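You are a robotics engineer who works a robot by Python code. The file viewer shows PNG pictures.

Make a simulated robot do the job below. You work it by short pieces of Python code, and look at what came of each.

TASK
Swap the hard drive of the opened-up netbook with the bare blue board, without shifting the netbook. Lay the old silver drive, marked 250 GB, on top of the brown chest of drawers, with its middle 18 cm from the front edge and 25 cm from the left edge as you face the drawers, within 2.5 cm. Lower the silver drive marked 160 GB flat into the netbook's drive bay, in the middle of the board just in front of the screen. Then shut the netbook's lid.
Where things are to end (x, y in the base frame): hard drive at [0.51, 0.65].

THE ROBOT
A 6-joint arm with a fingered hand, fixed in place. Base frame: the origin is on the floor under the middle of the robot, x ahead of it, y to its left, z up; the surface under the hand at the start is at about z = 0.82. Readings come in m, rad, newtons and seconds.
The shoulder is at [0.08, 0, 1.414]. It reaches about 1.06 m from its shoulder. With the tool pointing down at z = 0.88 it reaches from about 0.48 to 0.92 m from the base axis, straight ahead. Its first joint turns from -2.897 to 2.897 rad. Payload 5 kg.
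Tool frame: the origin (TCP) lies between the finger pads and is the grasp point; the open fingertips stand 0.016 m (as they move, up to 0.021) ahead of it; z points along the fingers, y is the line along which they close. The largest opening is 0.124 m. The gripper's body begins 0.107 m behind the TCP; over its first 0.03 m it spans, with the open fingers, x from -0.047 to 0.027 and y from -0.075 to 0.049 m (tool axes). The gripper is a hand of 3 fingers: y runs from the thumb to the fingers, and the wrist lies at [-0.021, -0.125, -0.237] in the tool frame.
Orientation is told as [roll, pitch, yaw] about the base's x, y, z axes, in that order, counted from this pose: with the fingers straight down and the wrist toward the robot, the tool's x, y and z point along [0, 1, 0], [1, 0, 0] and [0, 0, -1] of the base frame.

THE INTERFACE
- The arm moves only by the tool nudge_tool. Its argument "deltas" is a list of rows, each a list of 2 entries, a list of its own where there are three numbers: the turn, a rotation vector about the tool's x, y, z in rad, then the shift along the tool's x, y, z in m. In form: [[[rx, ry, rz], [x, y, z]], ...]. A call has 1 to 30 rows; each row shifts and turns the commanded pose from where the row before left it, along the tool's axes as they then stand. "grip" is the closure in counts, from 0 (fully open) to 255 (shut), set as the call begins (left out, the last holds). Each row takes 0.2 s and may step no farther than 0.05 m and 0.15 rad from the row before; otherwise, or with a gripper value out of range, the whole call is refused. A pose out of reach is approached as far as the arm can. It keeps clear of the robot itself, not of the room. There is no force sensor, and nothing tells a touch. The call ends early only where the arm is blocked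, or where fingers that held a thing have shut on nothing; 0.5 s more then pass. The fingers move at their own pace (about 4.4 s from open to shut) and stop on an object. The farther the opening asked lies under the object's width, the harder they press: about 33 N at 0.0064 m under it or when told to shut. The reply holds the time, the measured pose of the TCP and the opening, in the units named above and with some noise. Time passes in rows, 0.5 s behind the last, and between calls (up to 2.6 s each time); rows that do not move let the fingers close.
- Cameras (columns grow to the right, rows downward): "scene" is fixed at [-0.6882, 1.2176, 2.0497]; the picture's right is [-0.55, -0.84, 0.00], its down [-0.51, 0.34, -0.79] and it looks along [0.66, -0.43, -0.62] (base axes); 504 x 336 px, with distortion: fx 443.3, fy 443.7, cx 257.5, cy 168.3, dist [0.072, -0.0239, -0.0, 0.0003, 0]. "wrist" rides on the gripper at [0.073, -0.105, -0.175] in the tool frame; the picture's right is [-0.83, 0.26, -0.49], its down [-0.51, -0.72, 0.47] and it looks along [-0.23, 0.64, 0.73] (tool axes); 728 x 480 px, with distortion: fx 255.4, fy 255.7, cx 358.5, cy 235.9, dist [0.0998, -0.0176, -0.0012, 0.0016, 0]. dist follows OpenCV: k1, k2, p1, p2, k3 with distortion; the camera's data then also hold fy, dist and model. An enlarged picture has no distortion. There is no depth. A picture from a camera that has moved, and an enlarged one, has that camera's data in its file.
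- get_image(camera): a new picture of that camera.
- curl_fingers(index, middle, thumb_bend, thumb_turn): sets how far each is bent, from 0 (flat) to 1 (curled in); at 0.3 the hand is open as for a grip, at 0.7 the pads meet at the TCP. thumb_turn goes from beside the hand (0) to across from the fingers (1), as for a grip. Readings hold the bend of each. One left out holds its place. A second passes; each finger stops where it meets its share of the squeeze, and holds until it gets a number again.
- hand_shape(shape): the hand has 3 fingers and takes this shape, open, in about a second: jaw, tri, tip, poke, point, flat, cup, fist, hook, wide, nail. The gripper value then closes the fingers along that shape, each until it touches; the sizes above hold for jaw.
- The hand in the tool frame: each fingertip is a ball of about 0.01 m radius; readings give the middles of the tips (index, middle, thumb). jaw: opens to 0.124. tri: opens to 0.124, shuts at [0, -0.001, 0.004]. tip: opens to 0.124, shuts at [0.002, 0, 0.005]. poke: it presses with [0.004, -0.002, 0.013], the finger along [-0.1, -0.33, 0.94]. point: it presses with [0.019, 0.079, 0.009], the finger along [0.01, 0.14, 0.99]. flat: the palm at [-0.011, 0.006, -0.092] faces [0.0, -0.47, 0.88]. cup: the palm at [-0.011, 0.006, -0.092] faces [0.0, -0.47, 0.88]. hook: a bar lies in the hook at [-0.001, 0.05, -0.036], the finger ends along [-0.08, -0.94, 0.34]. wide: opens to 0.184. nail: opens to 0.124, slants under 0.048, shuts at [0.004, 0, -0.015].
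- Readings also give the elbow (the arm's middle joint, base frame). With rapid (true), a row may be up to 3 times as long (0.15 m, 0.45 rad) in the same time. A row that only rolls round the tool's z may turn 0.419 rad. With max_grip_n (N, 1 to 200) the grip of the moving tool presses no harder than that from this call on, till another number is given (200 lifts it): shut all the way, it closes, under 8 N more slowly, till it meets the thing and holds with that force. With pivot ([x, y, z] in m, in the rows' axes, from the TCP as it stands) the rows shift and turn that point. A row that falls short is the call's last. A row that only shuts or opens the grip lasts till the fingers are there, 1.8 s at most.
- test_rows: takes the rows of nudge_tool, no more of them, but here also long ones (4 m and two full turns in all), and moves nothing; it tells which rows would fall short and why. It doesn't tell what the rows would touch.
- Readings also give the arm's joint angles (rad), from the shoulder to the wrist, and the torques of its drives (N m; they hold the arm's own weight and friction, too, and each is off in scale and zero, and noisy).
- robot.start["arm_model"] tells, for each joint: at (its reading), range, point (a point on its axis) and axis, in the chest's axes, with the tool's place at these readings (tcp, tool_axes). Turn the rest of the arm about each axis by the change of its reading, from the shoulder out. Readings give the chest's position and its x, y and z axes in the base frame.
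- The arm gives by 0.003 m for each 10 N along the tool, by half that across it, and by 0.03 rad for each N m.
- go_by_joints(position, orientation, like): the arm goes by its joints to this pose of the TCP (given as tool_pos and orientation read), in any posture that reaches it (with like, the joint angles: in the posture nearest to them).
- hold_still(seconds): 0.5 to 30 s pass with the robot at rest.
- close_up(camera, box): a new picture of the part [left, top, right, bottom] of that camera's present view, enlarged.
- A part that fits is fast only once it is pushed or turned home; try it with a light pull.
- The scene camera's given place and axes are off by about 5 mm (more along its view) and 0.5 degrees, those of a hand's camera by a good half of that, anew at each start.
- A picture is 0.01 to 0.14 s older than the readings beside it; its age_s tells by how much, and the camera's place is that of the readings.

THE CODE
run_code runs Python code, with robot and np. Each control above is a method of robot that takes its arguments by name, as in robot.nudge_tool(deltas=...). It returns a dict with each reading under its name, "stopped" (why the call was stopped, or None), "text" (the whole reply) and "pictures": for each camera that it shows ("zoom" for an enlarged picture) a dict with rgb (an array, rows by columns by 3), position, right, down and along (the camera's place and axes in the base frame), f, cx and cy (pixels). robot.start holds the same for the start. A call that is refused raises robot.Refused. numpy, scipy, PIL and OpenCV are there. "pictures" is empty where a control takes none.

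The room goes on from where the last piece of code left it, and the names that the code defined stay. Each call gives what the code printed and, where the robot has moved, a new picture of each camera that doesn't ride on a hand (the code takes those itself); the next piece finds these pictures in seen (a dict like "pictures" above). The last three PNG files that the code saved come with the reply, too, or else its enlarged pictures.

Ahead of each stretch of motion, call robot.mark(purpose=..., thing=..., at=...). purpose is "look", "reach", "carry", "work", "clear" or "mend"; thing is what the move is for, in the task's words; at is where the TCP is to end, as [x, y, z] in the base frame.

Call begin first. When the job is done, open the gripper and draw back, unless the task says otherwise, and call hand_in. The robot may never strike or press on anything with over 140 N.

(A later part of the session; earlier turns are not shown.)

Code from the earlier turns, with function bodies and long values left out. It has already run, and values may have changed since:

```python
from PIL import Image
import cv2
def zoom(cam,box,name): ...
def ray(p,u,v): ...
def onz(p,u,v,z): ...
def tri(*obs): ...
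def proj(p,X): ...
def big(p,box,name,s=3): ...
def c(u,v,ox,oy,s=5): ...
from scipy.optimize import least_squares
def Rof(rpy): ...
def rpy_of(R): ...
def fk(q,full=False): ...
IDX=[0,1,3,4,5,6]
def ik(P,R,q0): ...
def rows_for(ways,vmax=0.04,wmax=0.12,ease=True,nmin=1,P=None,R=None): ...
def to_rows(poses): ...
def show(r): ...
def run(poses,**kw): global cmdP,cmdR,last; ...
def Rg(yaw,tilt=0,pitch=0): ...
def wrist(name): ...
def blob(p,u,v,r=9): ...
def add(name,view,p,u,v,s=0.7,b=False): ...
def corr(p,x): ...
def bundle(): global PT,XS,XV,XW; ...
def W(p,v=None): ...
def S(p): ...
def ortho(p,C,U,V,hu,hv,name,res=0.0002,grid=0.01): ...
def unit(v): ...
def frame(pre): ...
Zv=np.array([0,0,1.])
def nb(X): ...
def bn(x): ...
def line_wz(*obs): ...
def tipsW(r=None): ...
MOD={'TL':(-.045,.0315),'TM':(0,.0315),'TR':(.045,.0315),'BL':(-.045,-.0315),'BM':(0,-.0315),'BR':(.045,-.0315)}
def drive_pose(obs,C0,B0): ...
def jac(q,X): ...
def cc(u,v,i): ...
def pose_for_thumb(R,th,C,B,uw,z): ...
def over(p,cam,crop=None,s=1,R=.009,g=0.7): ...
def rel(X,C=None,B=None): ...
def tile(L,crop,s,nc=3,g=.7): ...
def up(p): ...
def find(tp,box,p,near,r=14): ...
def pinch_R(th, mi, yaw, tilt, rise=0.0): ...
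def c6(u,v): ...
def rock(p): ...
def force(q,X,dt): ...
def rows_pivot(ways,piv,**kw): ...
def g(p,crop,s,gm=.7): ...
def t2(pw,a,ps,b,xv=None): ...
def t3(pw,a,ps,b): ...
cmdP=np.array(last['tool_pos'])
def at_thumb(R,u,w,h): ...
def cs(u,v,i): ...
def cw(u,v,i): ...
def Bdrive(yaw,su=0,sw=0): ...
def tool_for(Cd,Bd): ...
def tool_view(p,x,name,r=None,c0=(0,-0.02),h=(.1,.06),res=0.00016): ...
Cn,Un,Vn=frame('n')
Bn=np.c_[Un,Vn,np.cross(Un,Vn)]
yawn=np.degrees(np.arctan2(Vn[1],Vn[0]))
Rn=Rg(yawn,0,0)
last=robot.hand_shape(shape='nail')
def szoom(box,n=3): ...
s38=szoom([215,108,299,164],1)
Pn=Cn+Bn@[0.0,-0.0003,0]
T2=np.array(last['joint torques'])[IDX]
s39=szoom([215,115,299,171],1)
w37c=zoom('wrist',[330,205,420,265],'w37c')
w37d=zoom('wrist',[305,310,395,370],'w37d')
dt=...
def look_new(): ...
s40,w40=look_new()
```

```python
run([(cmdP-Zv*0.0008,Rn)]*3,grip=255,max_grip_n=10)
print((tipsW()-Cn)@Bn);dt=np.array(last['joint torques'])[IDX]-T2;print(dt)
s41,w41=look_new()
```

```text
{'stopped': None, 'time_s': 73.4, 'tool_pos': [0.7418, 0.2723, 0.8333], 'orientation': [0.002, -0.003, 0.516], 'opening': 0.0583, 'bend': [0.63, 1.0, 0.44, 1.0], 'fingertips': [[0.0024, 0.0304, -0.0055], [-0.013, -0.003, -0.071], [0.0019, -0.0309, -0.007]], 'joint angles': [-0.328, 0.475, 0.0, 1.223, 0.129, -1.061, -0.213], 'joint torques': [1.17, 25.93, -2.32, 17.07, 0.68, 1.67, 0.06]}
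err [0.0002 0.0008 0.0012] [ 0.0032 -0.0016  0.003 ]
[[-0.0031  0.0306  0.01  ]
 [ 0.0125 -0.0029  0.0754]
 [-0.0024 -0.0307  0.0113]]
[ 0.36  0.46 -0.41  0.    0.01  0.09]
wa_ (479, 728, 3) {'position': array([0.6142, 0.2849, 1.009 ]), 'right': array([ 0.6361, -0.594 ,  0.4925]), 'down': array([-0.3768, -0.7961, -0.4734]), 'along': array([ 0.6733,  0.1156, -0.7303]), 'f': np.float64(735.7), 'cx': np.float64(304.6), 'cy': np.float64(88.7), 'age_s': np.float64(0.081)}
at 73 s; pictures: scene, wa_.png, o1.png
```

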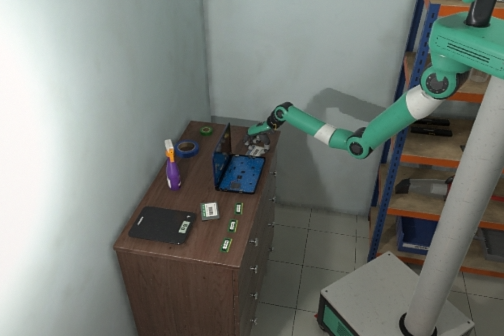

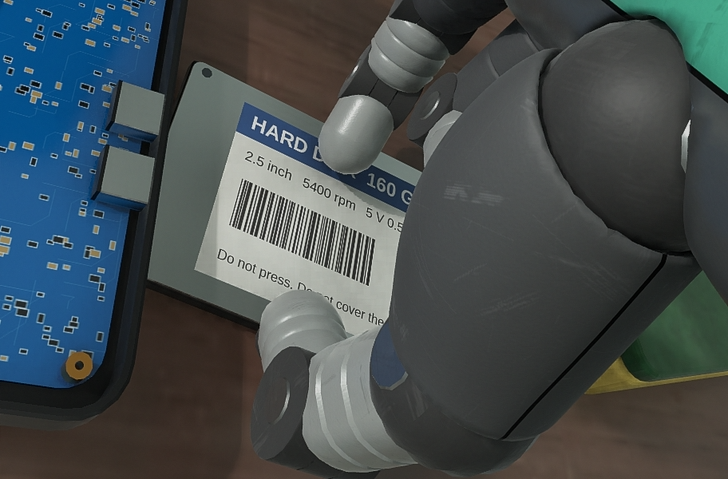

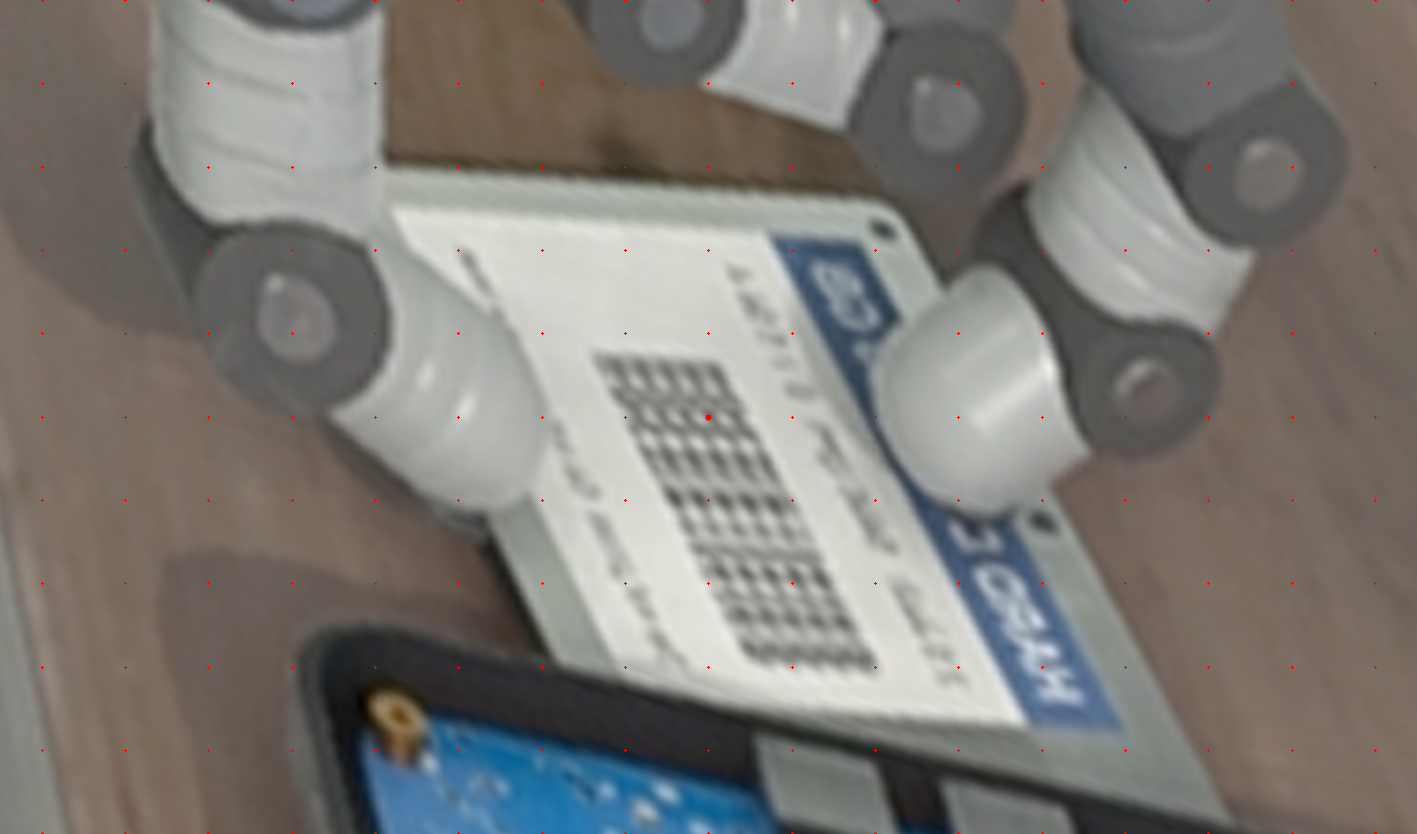

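```python
s41n=szoom([195,135,279,191],1);rock(s41n)
Image.fromarray(np.hstack([g(s,(130,170,330,300),3.8,.7) for s in (s40,s41)])).save('b1.png')
w41c=zoom('wrist',[330,215,420,275],'w41c');w41d=zoom('wrist',[305,295,395,355],'w41d')
Image.fromarray(np.hstack([over(w41c,W,g=.55),over(w41d,W,g=.55)])).save('b2.png');Image.open('b1.png').save('b1.png')
```

```text
front-left (array([-1., -1.]), 0.98) front-right (array([-2., -1.]), 0.97) rear-left (array([-0.8, -0.2]), 0.99)
w41c (479, 728, 3) {'position': array([0.6143, 0.2849, 1.009 ]), 'right': array([ 0.6362, -0.5939,  0.4924]), 'down': array([-0.3769, -0.7961, -0.4733]), 'along': array([ 0.6732,  0.1156, -0.7304]), 'f': np.float64(2046.5), 'cx': np.float64(233.4), 'cy': np.float64(166.7), 'age_s': np.float64(0.096)}
w41d (479, 728, 3) {'position': array([0.6143, 0.2849, 1.009 ]), 'right': array([ 0.6362, -0.5939,  0.4924]), 'down': array([-0.3769, -0.7961, -0.4733]), 'along': array([ 0.6732,  0.1156, -0.7304]), 'f': np.float64(2082.8), 'cx': np.float64(432.8), 'cy': np.float64(-475.5), 'age_s': np.float64(0.096)}
at 76 s; pictures: w41d.png, b2.png, b1.png
```

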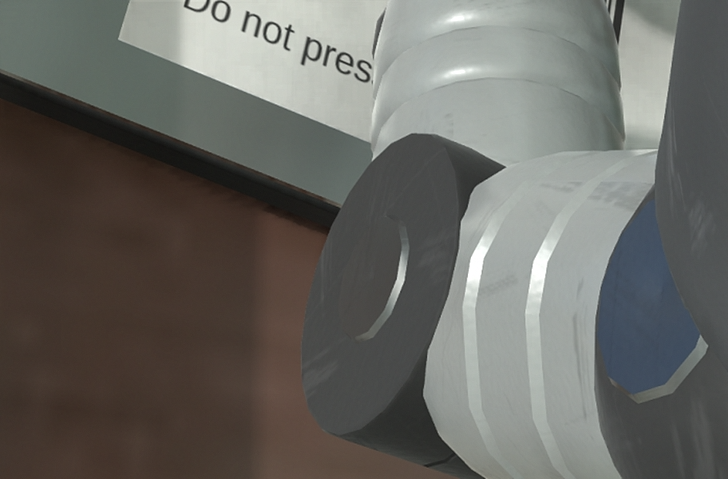

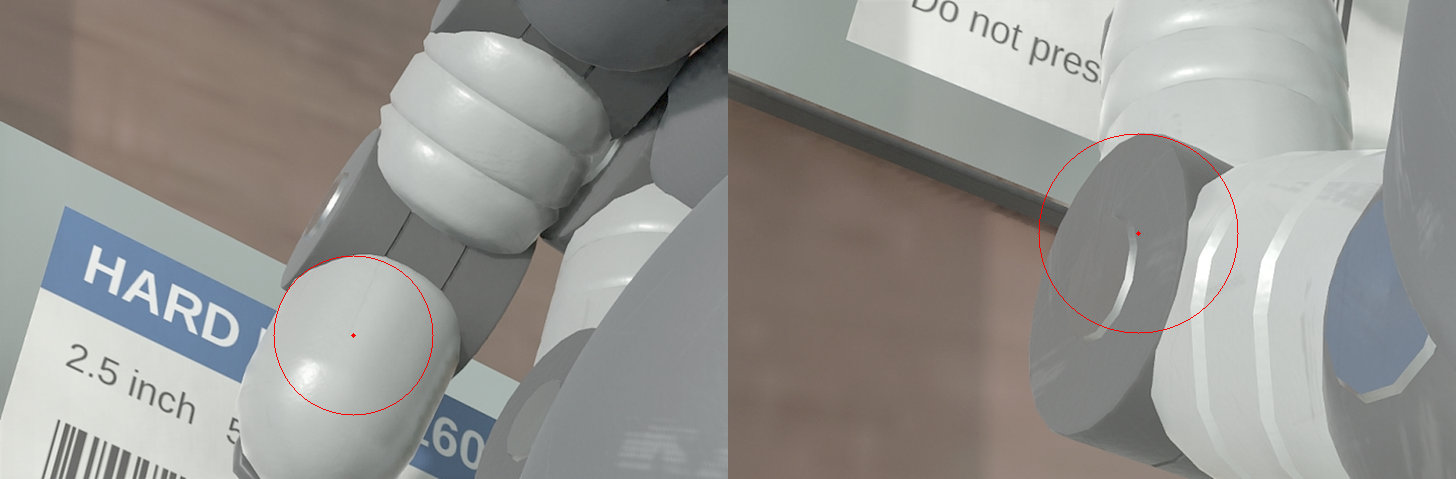

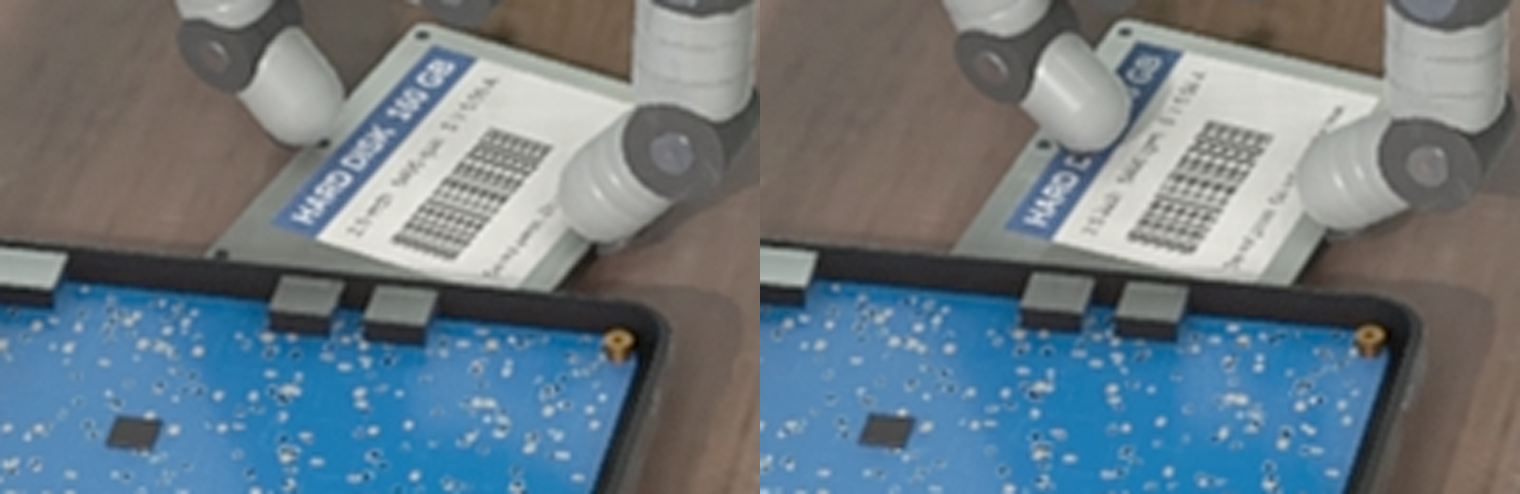

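```python
robot.mark(purpose='mend',thing='silver drive marked 160 GB',at=(Cn+Bn@[0,.006,.002]).round(3).tolist())
Rn2=Rg(yawn+6.5,0,0.3)
run(rows_for([(Cn+Bn@[0.0,.0065,.011],Rn2)],vmax=0.004,nmin=5),grip=122)
w42=zoom('wrist',[270,205,470,375],'w42');s42=szoom([215,115,299,171],1)
Image.fromarray(g(s42,(130,150,330,300),5,.8)).save('b1.png')
```

```text
{'stopped': None, 'time_s': 77.0, 'tool_pos': [0.7476, 0.2758, 0.8391], 'orientation': [-0.005, 0.004, 0.626], 'opening': 0.0646, 'bend': [0.51, 0.93, 0.47, 1.0], 'fingertips': [[0.0001, 0.0412, -0.001], [-0.0126, -0.0039, -0.0566], [0.0001, -0.0432, -0.0015]], 'joint angles': [-0.311, 0.515, 0.0, 1.18, 0.206, -1.084, -0.356], 'joint torques': [1.48, 27.09, -1.91, 16.8, 0.96, 1.61, -0.04]}
err [ 0.0001  0.001  -0.0008] [-0.0033 -0.0039 -0.0005]
w42 (479, 728, 3) {'position': array([0.6176, 0.2735, 1.0159]), 'right': array([ 0.6981, -0.5158,  0.4966]), 'down': array([-0.2879, -0.8372, -0.4649]), 'along': array([ 0.6555,  0.1815, -0.733 ]), 'f': np.float64(735.4), 'cx': np.float64(332.7), 'cy': np.float64(88.6), 'age_s': np.float64(0.082)}
at 77 s; pictures: scene, w42.png, b1.png
```

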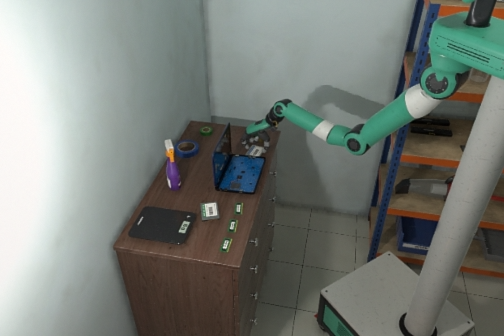

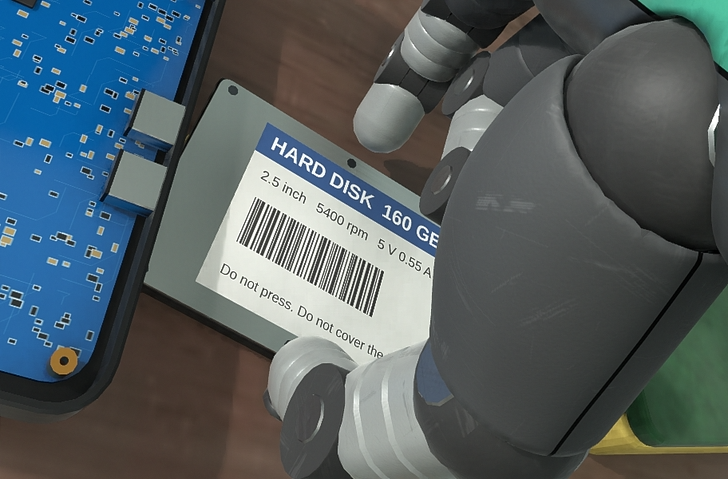

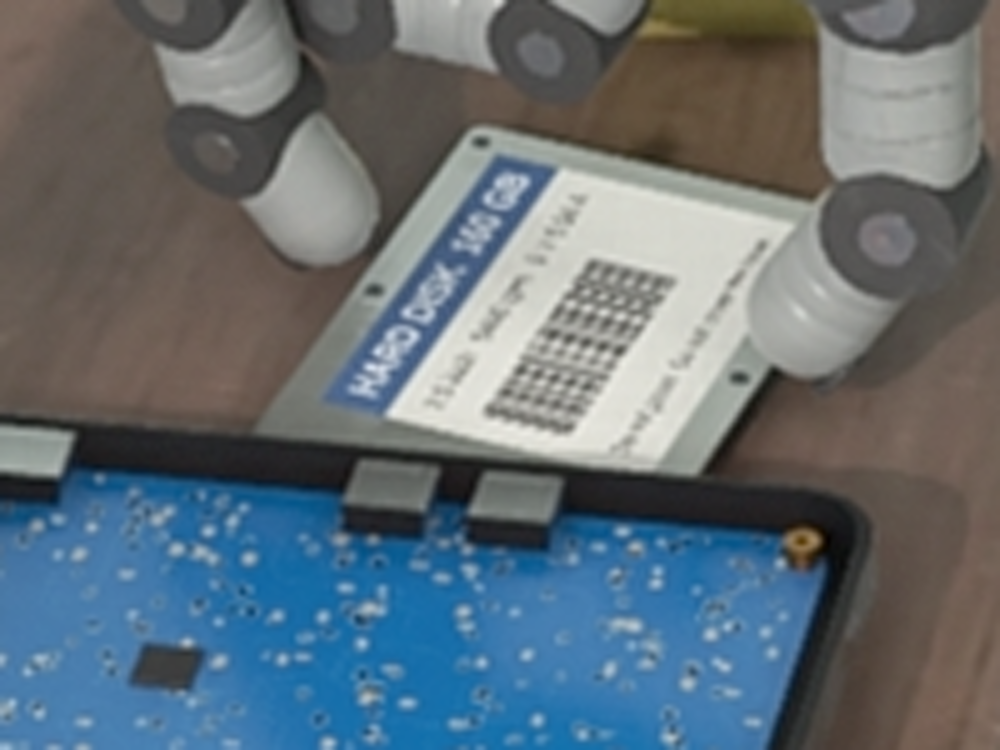

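```python
import inspect
obs=[(W(w42),'TL',np.array([233,90.])),(W(w42),'TM',np.array([351.5,163])),(S(s42),'TR',c(481,141,130,150,5)),(S(s42),'TM',c(374,289,130,150,5)),(S(s42),'BM',c(739,377,130,150,5))]
Cn2,Bn2=drive_pose(obs,Cn,Bn)
print(proj(W(w42),PT['k4'])[0],proj(S(s42),PT['k4'])[0],c(802,541,130,150,5))
print(nb(Cn2))
p=robot.get_image(camera='scene')['pictures']['scene'];Image.fromarray(cv2.resize(p['rgb'],None,fx=2,fy=2,interpolation=cv2.INTER_CUBIC)).save('sc.png')
s50=szoom([215,115,299,171],4);Image.fromarray(g(s50,(0,0,504,332),2,.7)).save('s.png')
w50=wrist('w')
```

```text
drive [0.7463 0.2767 0.8291] yaw -55.52807045401007 slopes deg [ 0.9587 -1.1889] res 1.0881579845580802
[ 63.2438 366.0897] [292.241  258.9795] (290.0, 257.8)
[ 0.1698 -0.0439  0.8291]
at 77 s; pictures: sc.png, s.png, w.png
```

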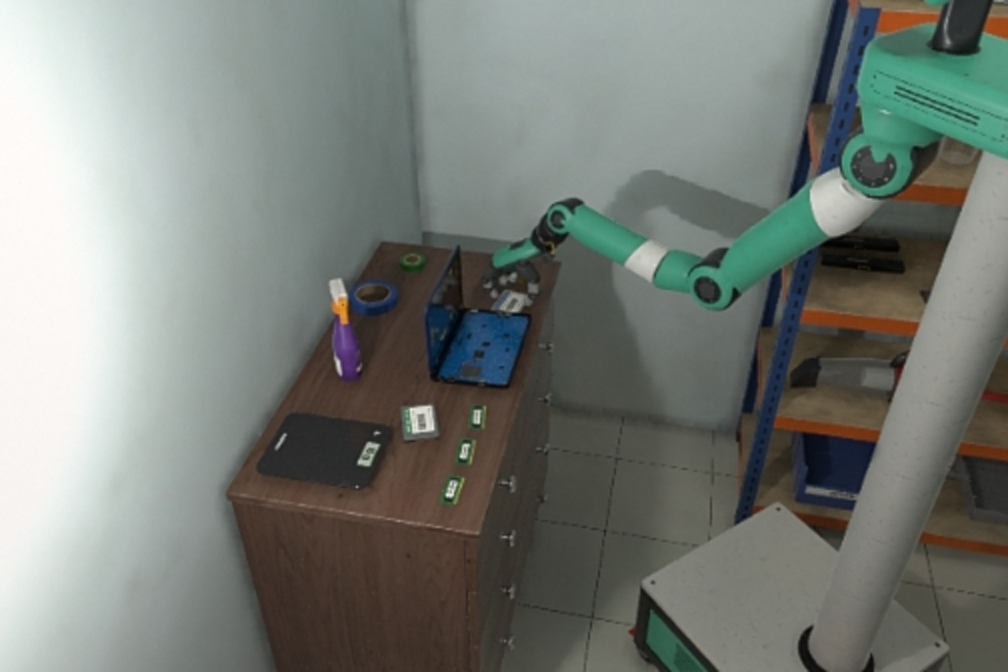

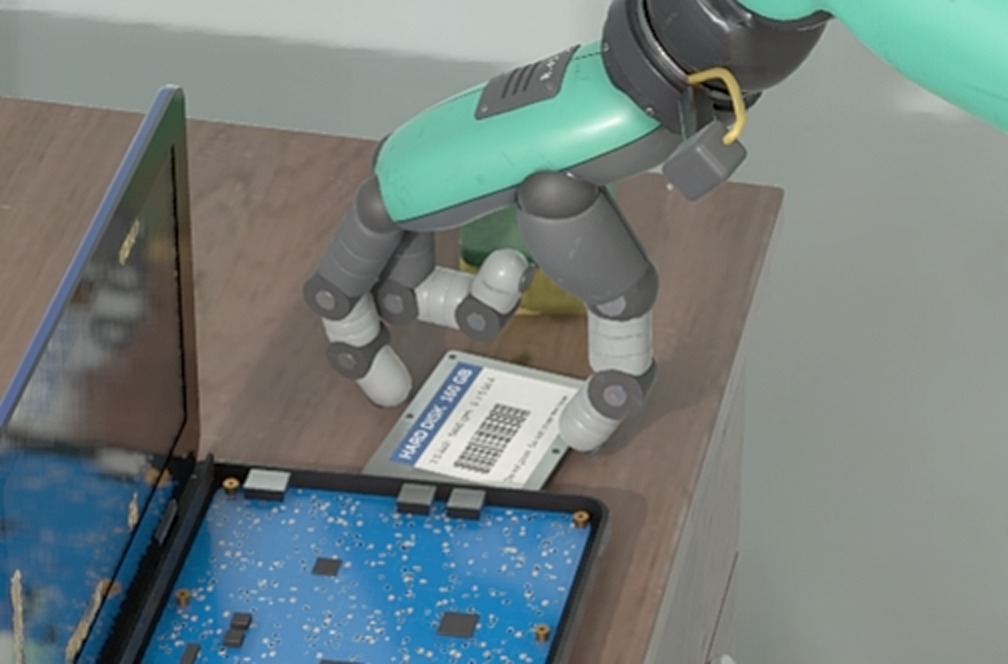

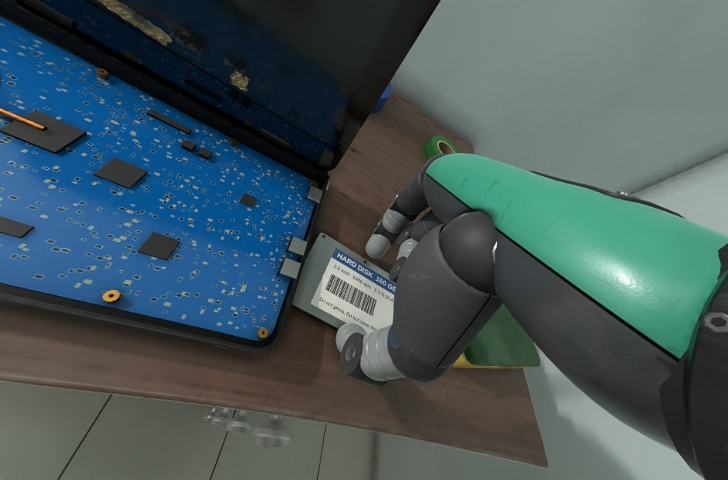

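```python
s51=szoom([236,133,278,161],6);Image.fromarray(g(s51,(0,0,504,336),2,.7)).save('s.png')
a=zoom('wrist',[340,195,440,295],'wa_');Image.fromarray(g(a,(0,0,a['rgb'].shape[1],a['rgb'].shape[0]),2,.6)).save('a.png')
b=zoom('wrist',[260,260,380,380],'wb_');Image.fromarray(g(b,(0,0,b['rgb'].shape[1],b['rgb'].shape[0]),2,.5)).save('b.png')
import os
os.remove('wa_.png');os.remove('wb_.png')
Image.fromarray(g(s51,(0,0,504,336),2,.7)).save('s.png')
```

```text
wa_ (479, 728, 3) {'position': array([0.6176, 0.2735, 1.0159]), 'right': array([ 0.6981, -0.5158,  0.4966]), 'down': array([-0.2879, -0.8372, -0.4649]), 'along': array([ 0.6555,  0.1815, -0.733 ]), 'f': np.float64(1229.5), 'cx': np.float64(214.5), 'cy': np.float64(195.9), 'age_s': np.float64(0.082)}
wb_ (479, 728, 3) {'position': array([0.6176, 0.2735, 1.0159]), 'right': array([ 0.6981, -0.5158,  0.4966]), 'down': array([-0.2879, -0.8372, -0.4649]), 'along': array([ 0.6555,  0.1815, -0.733 ]), 'f': np.float64(1052.3), 'cx': np.float64(520.1), 'cy': np.float64(-98.2), 'age_s': np.float64(0.082)}
at 77 s; pictures: a.png, b.png, s.png
```

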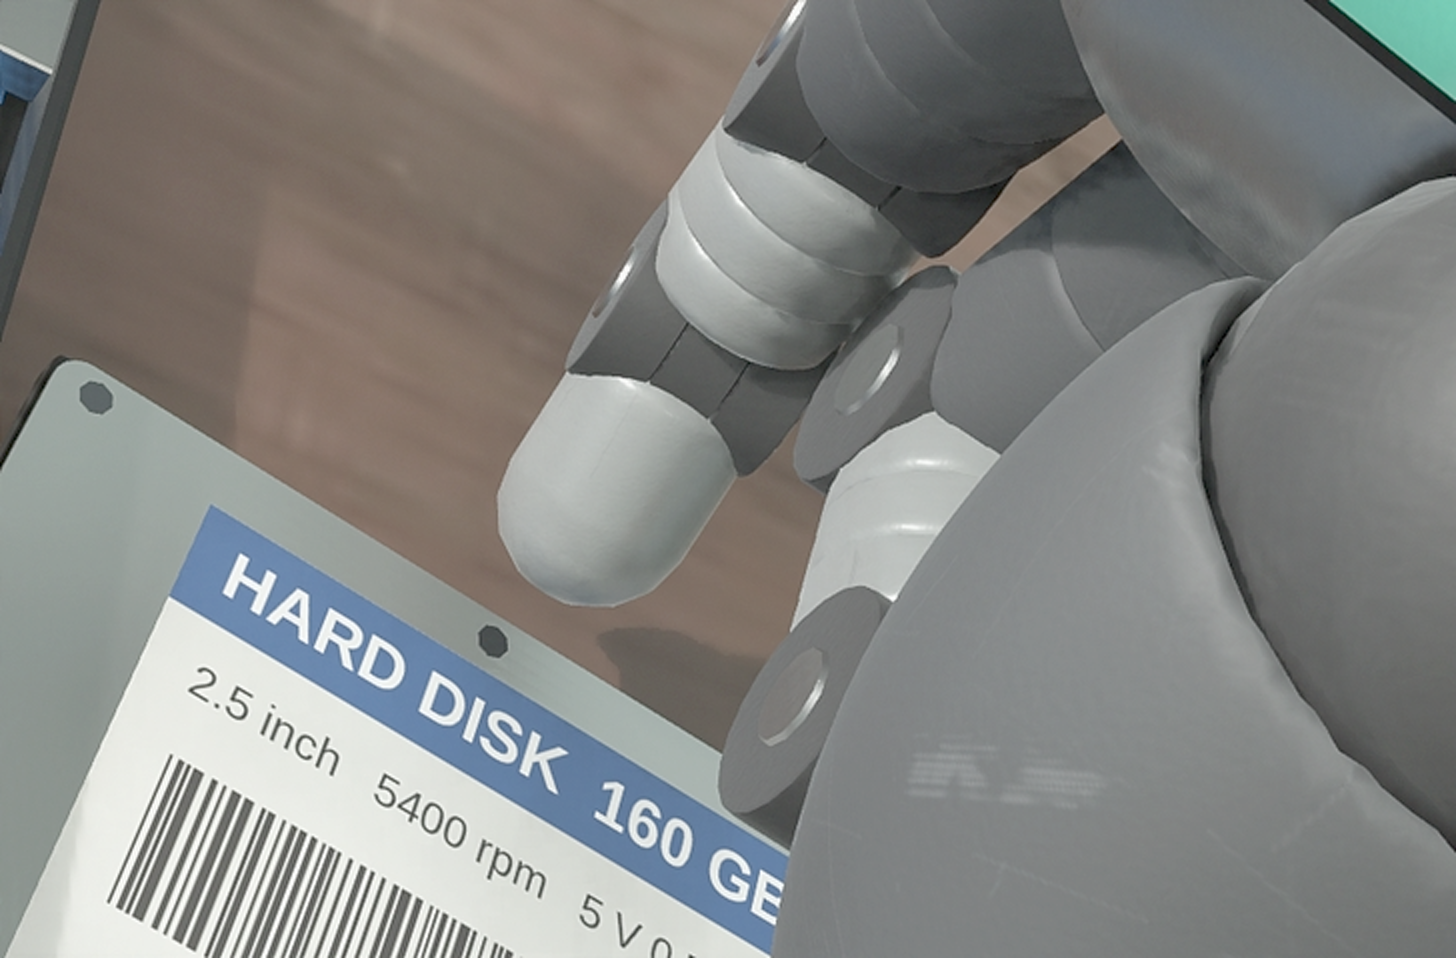

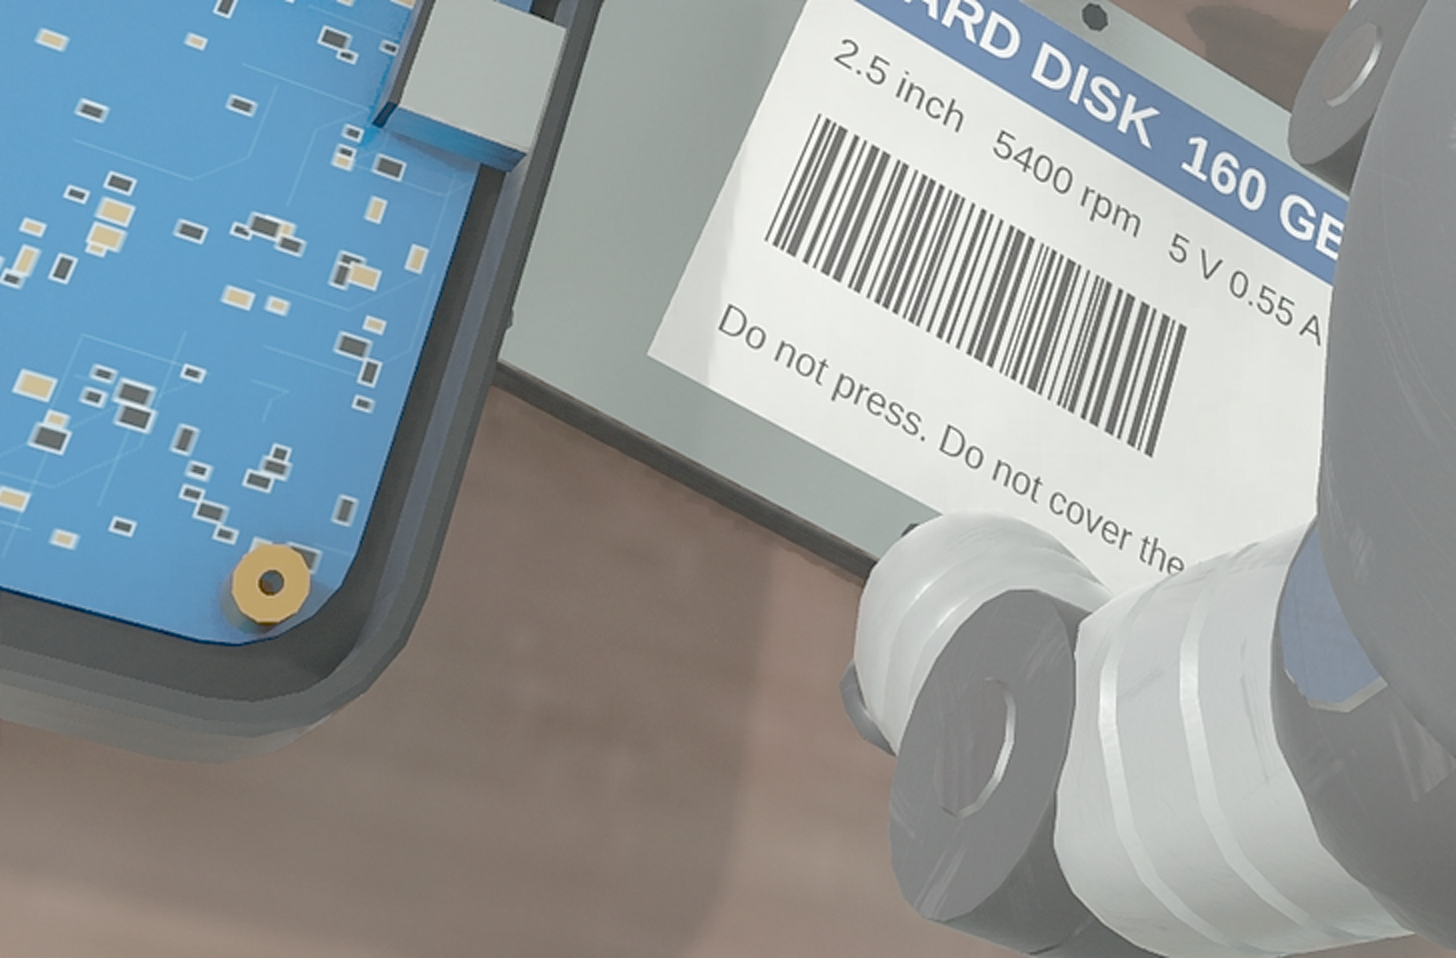

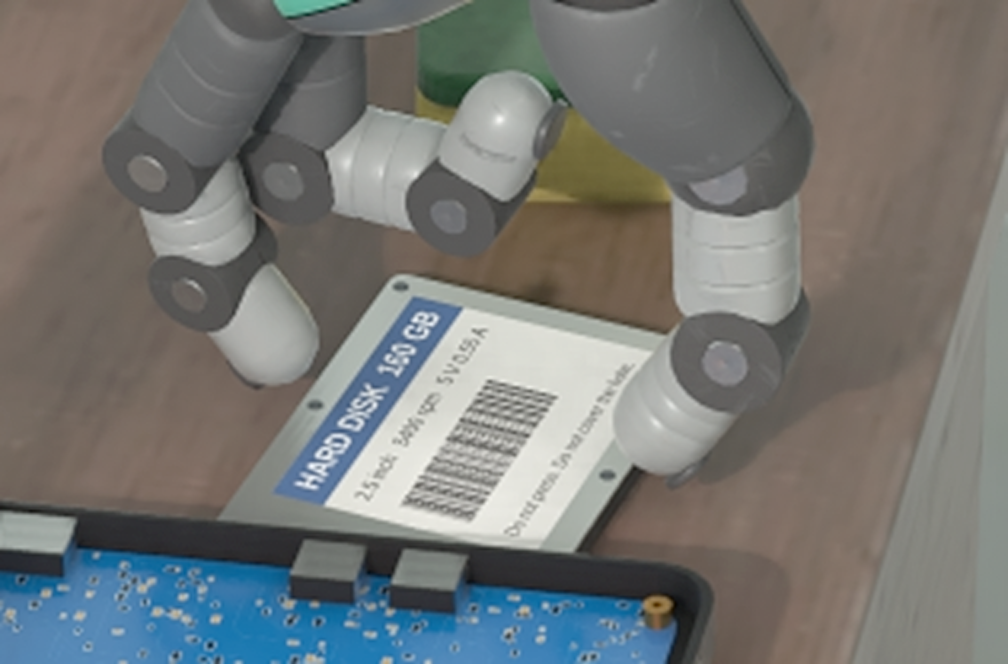

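```python
def flat_pose(obs,C0,yaw0,z=None):
    z=C0[2] if z is None else z
    def f(x):
        B=Bdrive(x[2]);return np.concatenate([(proj(p,np.r_[x[:2],z]+B@np.r_[MOD[k],0])[0]-uv)*np.linalg.norm(C0-p['position'])/p['f']*1000 for p,k,uv in obs])
    s=least_squares(f,np.r_[C0[:2],yaw0],x_scale=[.001,.001,1]);print('flat',s.x,'res mm',s.fun.round(2));return np.r_[s.x[:2],z],s.x[2]
h2=lambda u,v:np.array([(u+.5)/2-.5,(v+.5)/2-.5])
ow=[(W(a),'TL',h2(96,397)),(W(a),'TM',h2(493,641)),(W(b),'TM',h2(1095,17)),(W(b),'BM',h2(914,537))]
os_=[(S(s51),'TR',h2(401,286)),(S(s51),'TM',h2(315,405)),(S(s51),'BM',h2(607,475))]
flat_pose(ow,Cn,-55);flat_pose(os_,Cn,-55);Cn2,yn2=flat_pose(ow+os_,Cn,-55)
drive_pose(ow+os_,Cn2,Bdrive(yn2))
Bn2=Bdrive(yn2)
print('tips in drive frame',(tipsW()-Cn2)@Bn2)
# visual ball centres
for nm,uv in [('index',h2(277,342)),('thumb',h2(660,428)),('thumb nail',h2(670,486)),('index nail',h2(258,388))]:
    P0=S(s51)['position'];d=ray(S(s51),*uv) if len(inspect.signature(ray).parameters)>2 else ray(S(s51),uv)
    t=((cmdP-P0)@Bn2[:,0])/(d@Bn2[:,0]);print(nm,(P0+t*d-Cn2)@Bn2)
Image.fromarray(over(s51,S,None,2)).save('s.png');Image.fromarray(over(a,W,None,1)).save('a.png');Image.fromarray(over(b,W,None,1)).save('b.png')
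```

```text
flat [  0.7457   0.2766 -55.5715] res mm [ 0.06 -0.26 -0.   -0.06  0.   -0.07  0.    0.29]
flat [  0.7467   0.2764 -55.3637] res mm [-0.02  0.05 -0.02 -0.08  0.04  0.04]
flat [  0.7461   0.2766 -55.3456] res mm [ 0.16 -0.29  0.13 -0.22  0.14 -0.22  0.41  0.17  0.1   0.41  0.11  0.3
  0.19  0.42]
drive [0.7459 0.2767 0.829 ] yaw -55.753330226239335 slopes deg [ 0.9091 -0.4691] res 1.1895667344975607
tips in drive frame [[ 0.0006  0.042   0.011 ]
 [ 0.0139 -0.0026  0.0669]
 [ 0.0023 -0.0424  0.0119]]
Traceback (most recent call last):
  File "code81", line 16, in <module>
    t=((cmdP-P0)@Bn2[:,0])/(d@Bn2[:,0]);print(nm,(P0+t*d-Cn2)@Bn2)
                                                     ~^~
ValueError: operands could not be broadcast together with shapes (2,) (2,3)
at 77 s; pictures: none, as the robot has not moved
```

```python
def onplane(cam,uv,X0,n):
    o,d=ray(cam,*uv) if len(inspect.signature(ray).parameters)>2 else ray(cam,uv)
    return o+d*((X0-o)@n)/(d@n)
for nm,uv in [('index',h2(277,342)),('thumb',h2(660,428)),('thumb nail',h2(670,486)),('index nail',h2(258,388))]:
    print(nm,(onplane(S(s51),uv,cmdP,Bn2[:,0])-Cn2)@Bn2)
Image.fromarray(over(s51,S,None,2)).save('s.png');Image.fromarray(over(a,W,None,1)).save('a.png');Image.fromarray(over(b,W,None,1)).save('b.png')
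```

```text
index [0.0023 0.0408 0.0118]
thumb [ 0.0023 -0.0415  0.0132]
thumb nail [ 0.0023 -0.0438 -0.0003]
index nail [ 0.0023  0.045  -0.0006]
at 77 s; pictures: s.png, a.png, b.png
```

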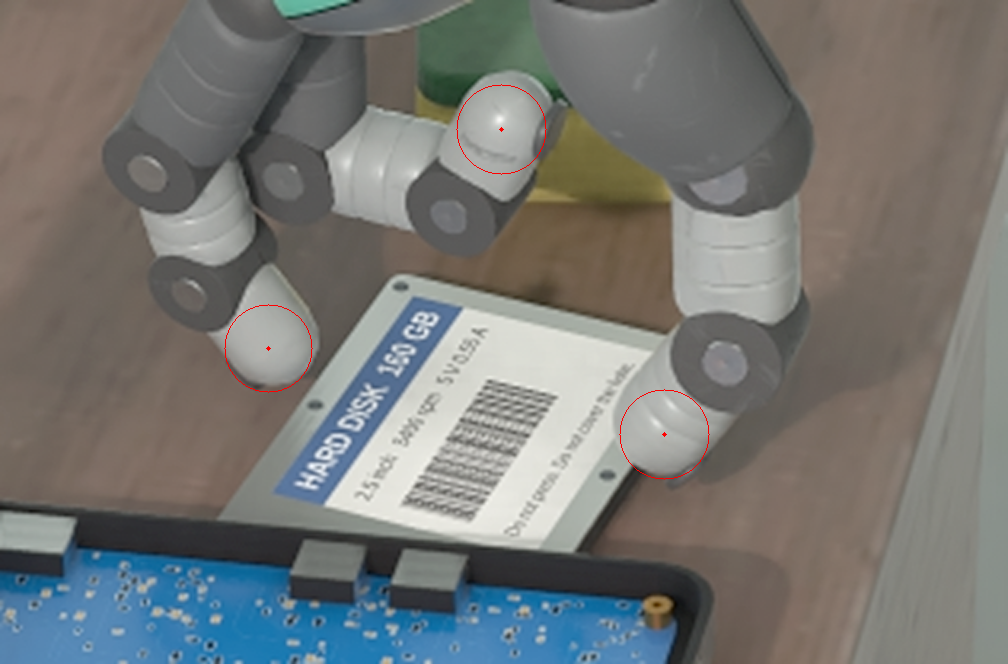

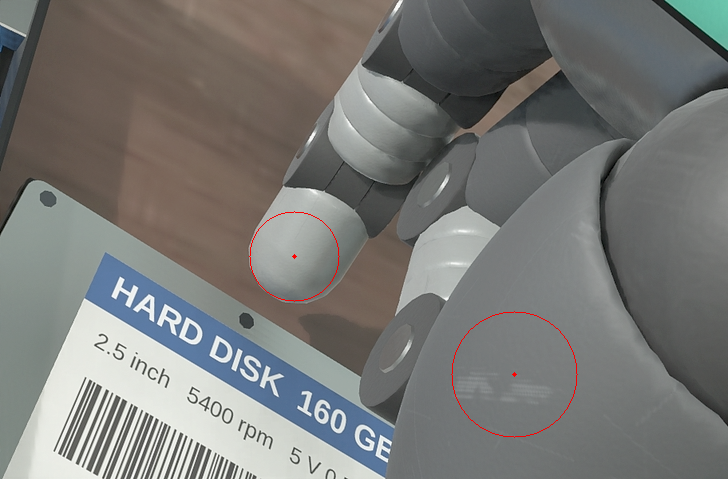

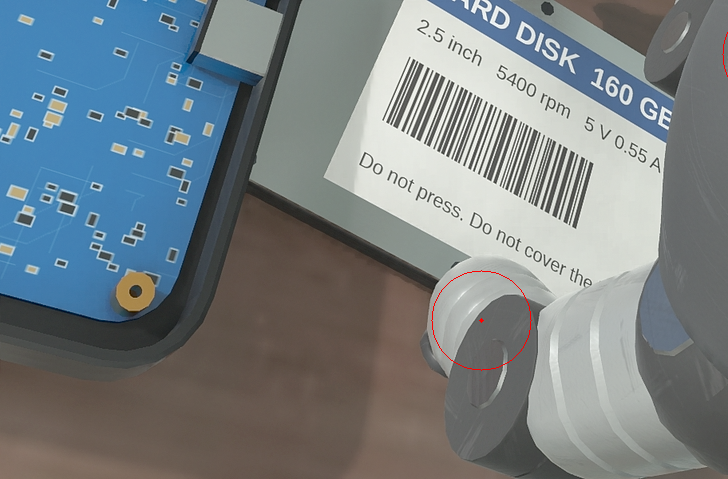

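```python
yn2=-55.5;Bn2=Bdrive(yn2);Rn3=Rg(yn2+90,0,0.3)
Pg=Cn2+Bn2@[-0.0005,0.0008,0]
robot.mark(purpose='mend',thing='silver drive marked 160 GB',at=[float(Pg[0]),float(Pg[1]),0.826])
run(rows_for([(np.r_[Pg[:2],0.8335],Rn3)],nmin=4),grip=138,max_grip_n=15)
def chk():
    global sA,aA,bA
    print('tips in drive frame',((tipsW()-Cn2)@Bn2)[[0,2]],'dT',np.array(last['joint torques'])[IDX]-T2)
    sA=szoom([236,135,278,163],5)
    aA=robot.close_up(camera='wrist',box=[340,195,440,295])['pictures']['zoom'];bA=robot.close_up(camera='wrist',box=[280,270,400,370])['pictures']['zoom']
    Image.fromarray(np.hstack([g(aA,(0,0,728,478),1,.6),g(bA,(0,0,728,478),1,.6)])).save('a.png')
    Image.fromarray(g(sA,(0,0,504,336),2,.7)).save('s.png')
chk()
```

```text
{'stopped': None, 'time_s': 78.3, 'tool_pos': [0.7468, 0.277, 0.8334], 'orientation': [-0.005, 0.005, 0.604], 'opening': 0.0569, 'bend': [0.59, 0.94, 0.42, 1.0], 'fingertips': [[0.0023, 0.0354, -0.0068], [-0.0136, -0.0044, -0.0584], [0.0016, -0.0358, -0.0091]], 'joint angles': [-0.319, 0.51, 0.0, 1.173, 0.188, -1.068, -0.323], 'joint torques': [1.2, 25.82, -2.57, 17.41, 0.79, 1.57, -0.02]}
err [ 0.0004 -0.0005 -0.0001] [-0.004  -0.003   0.0019]
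tips in drive frame [[-0.0023  0.0363  0.0111]
 [-0.0015 -0.0349  0.0138]] dT [ 0.39  0.35 -0.07  0.11 -0.09  0.01]
at 78 s; pictures: scene, a.png, s.png
```

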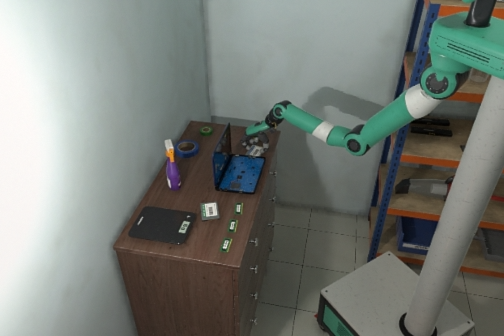

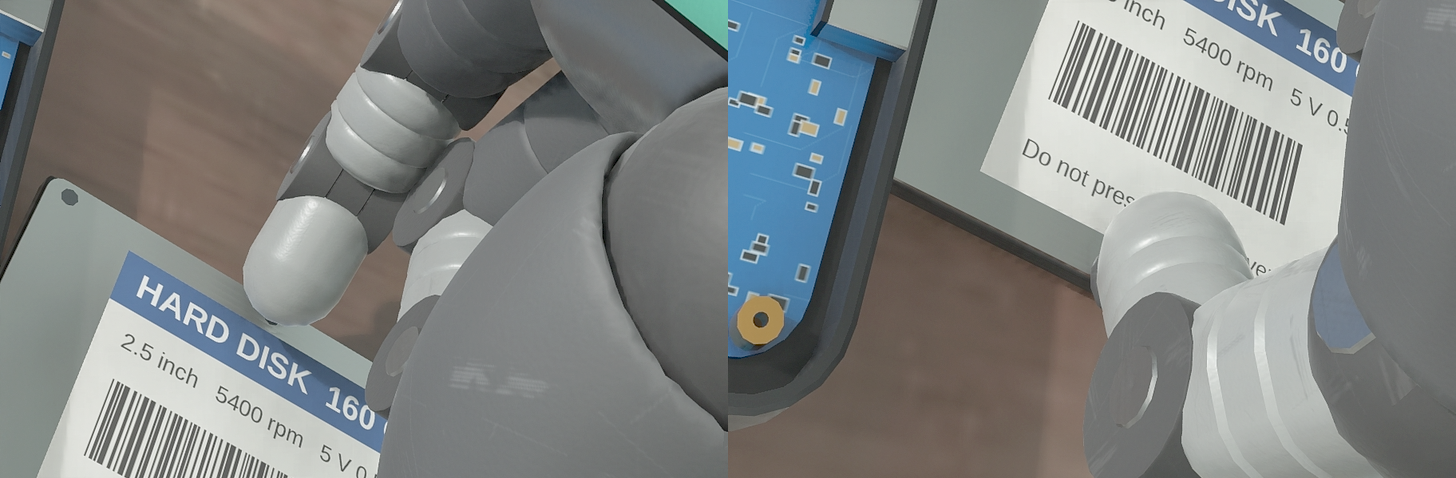

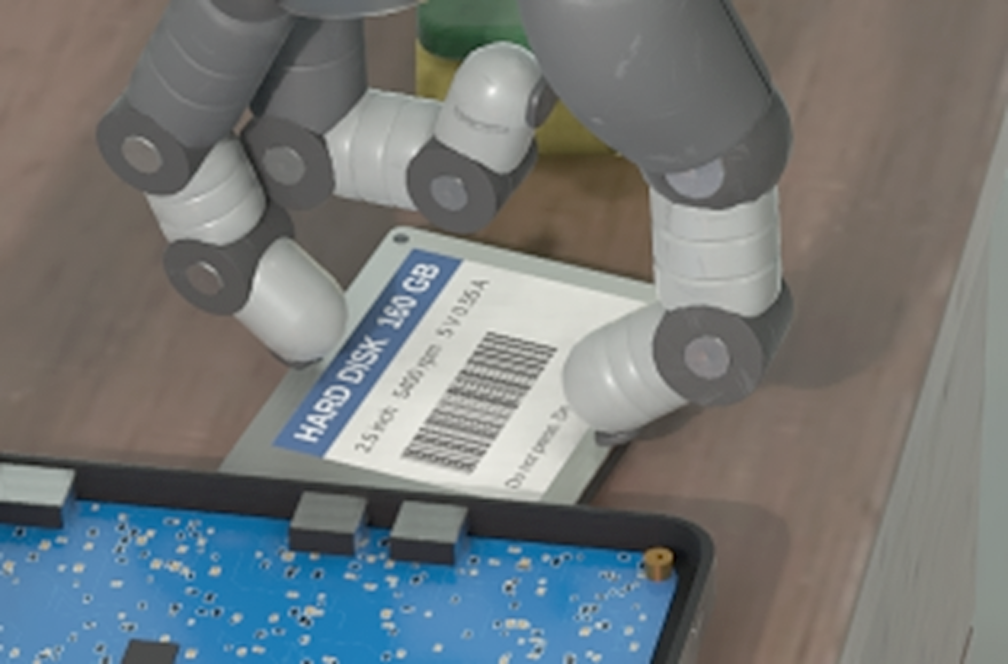

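```python
for nm,uv in [('index nail tip',h2(322,362)),('index nail root',h2(272,357)),('thumb nail tip',h2(597,436)),('thumb nail root',h2(640,430)),('idx ball',h2(300,316)),('th ball',h2(612,382))]:
    print(nm,(onplane(S(sA),uv,tipsW()[0],Bn2[:,0])-Cn2)@Bn2)
sB=szoom([244,143,265,157],8)
Image.fromarray(g(sB,(0,0,504,336),2.5,.7)).save('s.png')
o=ortho(S(dict(sA,rgb=g(sA,(0,0,504,336),1,.7))),Cn2+Bn2@[-0.002,0,0.012],Bn2[:,1],Bn2[:,2],0.07,0.03,'o1',res=0.0001)
o=ortho(S(dict(s51,rgb=g(s51,(0,0,504,336),1,.7))),Cn2+Bn2@[0.0015,0,0.012],Bn2[:,1],Bn2[:,2],0.07,0.03,'o2',res=0.0001)
```

```text
index nail tip [-0.0023  0.029   0.0016]
index nail root [-0.0023  0.0399 -0.0001]
thumb nail tip [-0.0023 -0.0301 -0.0001]
thumb nail root [-0.0023 -0.0392  0.0039]
idx ball [-0.0023  0.0337  0.0115]
th ball [-0.0023 -0.0331  0.0138]
at 78 s; pictures: s.png, o1.png, o2.png
```

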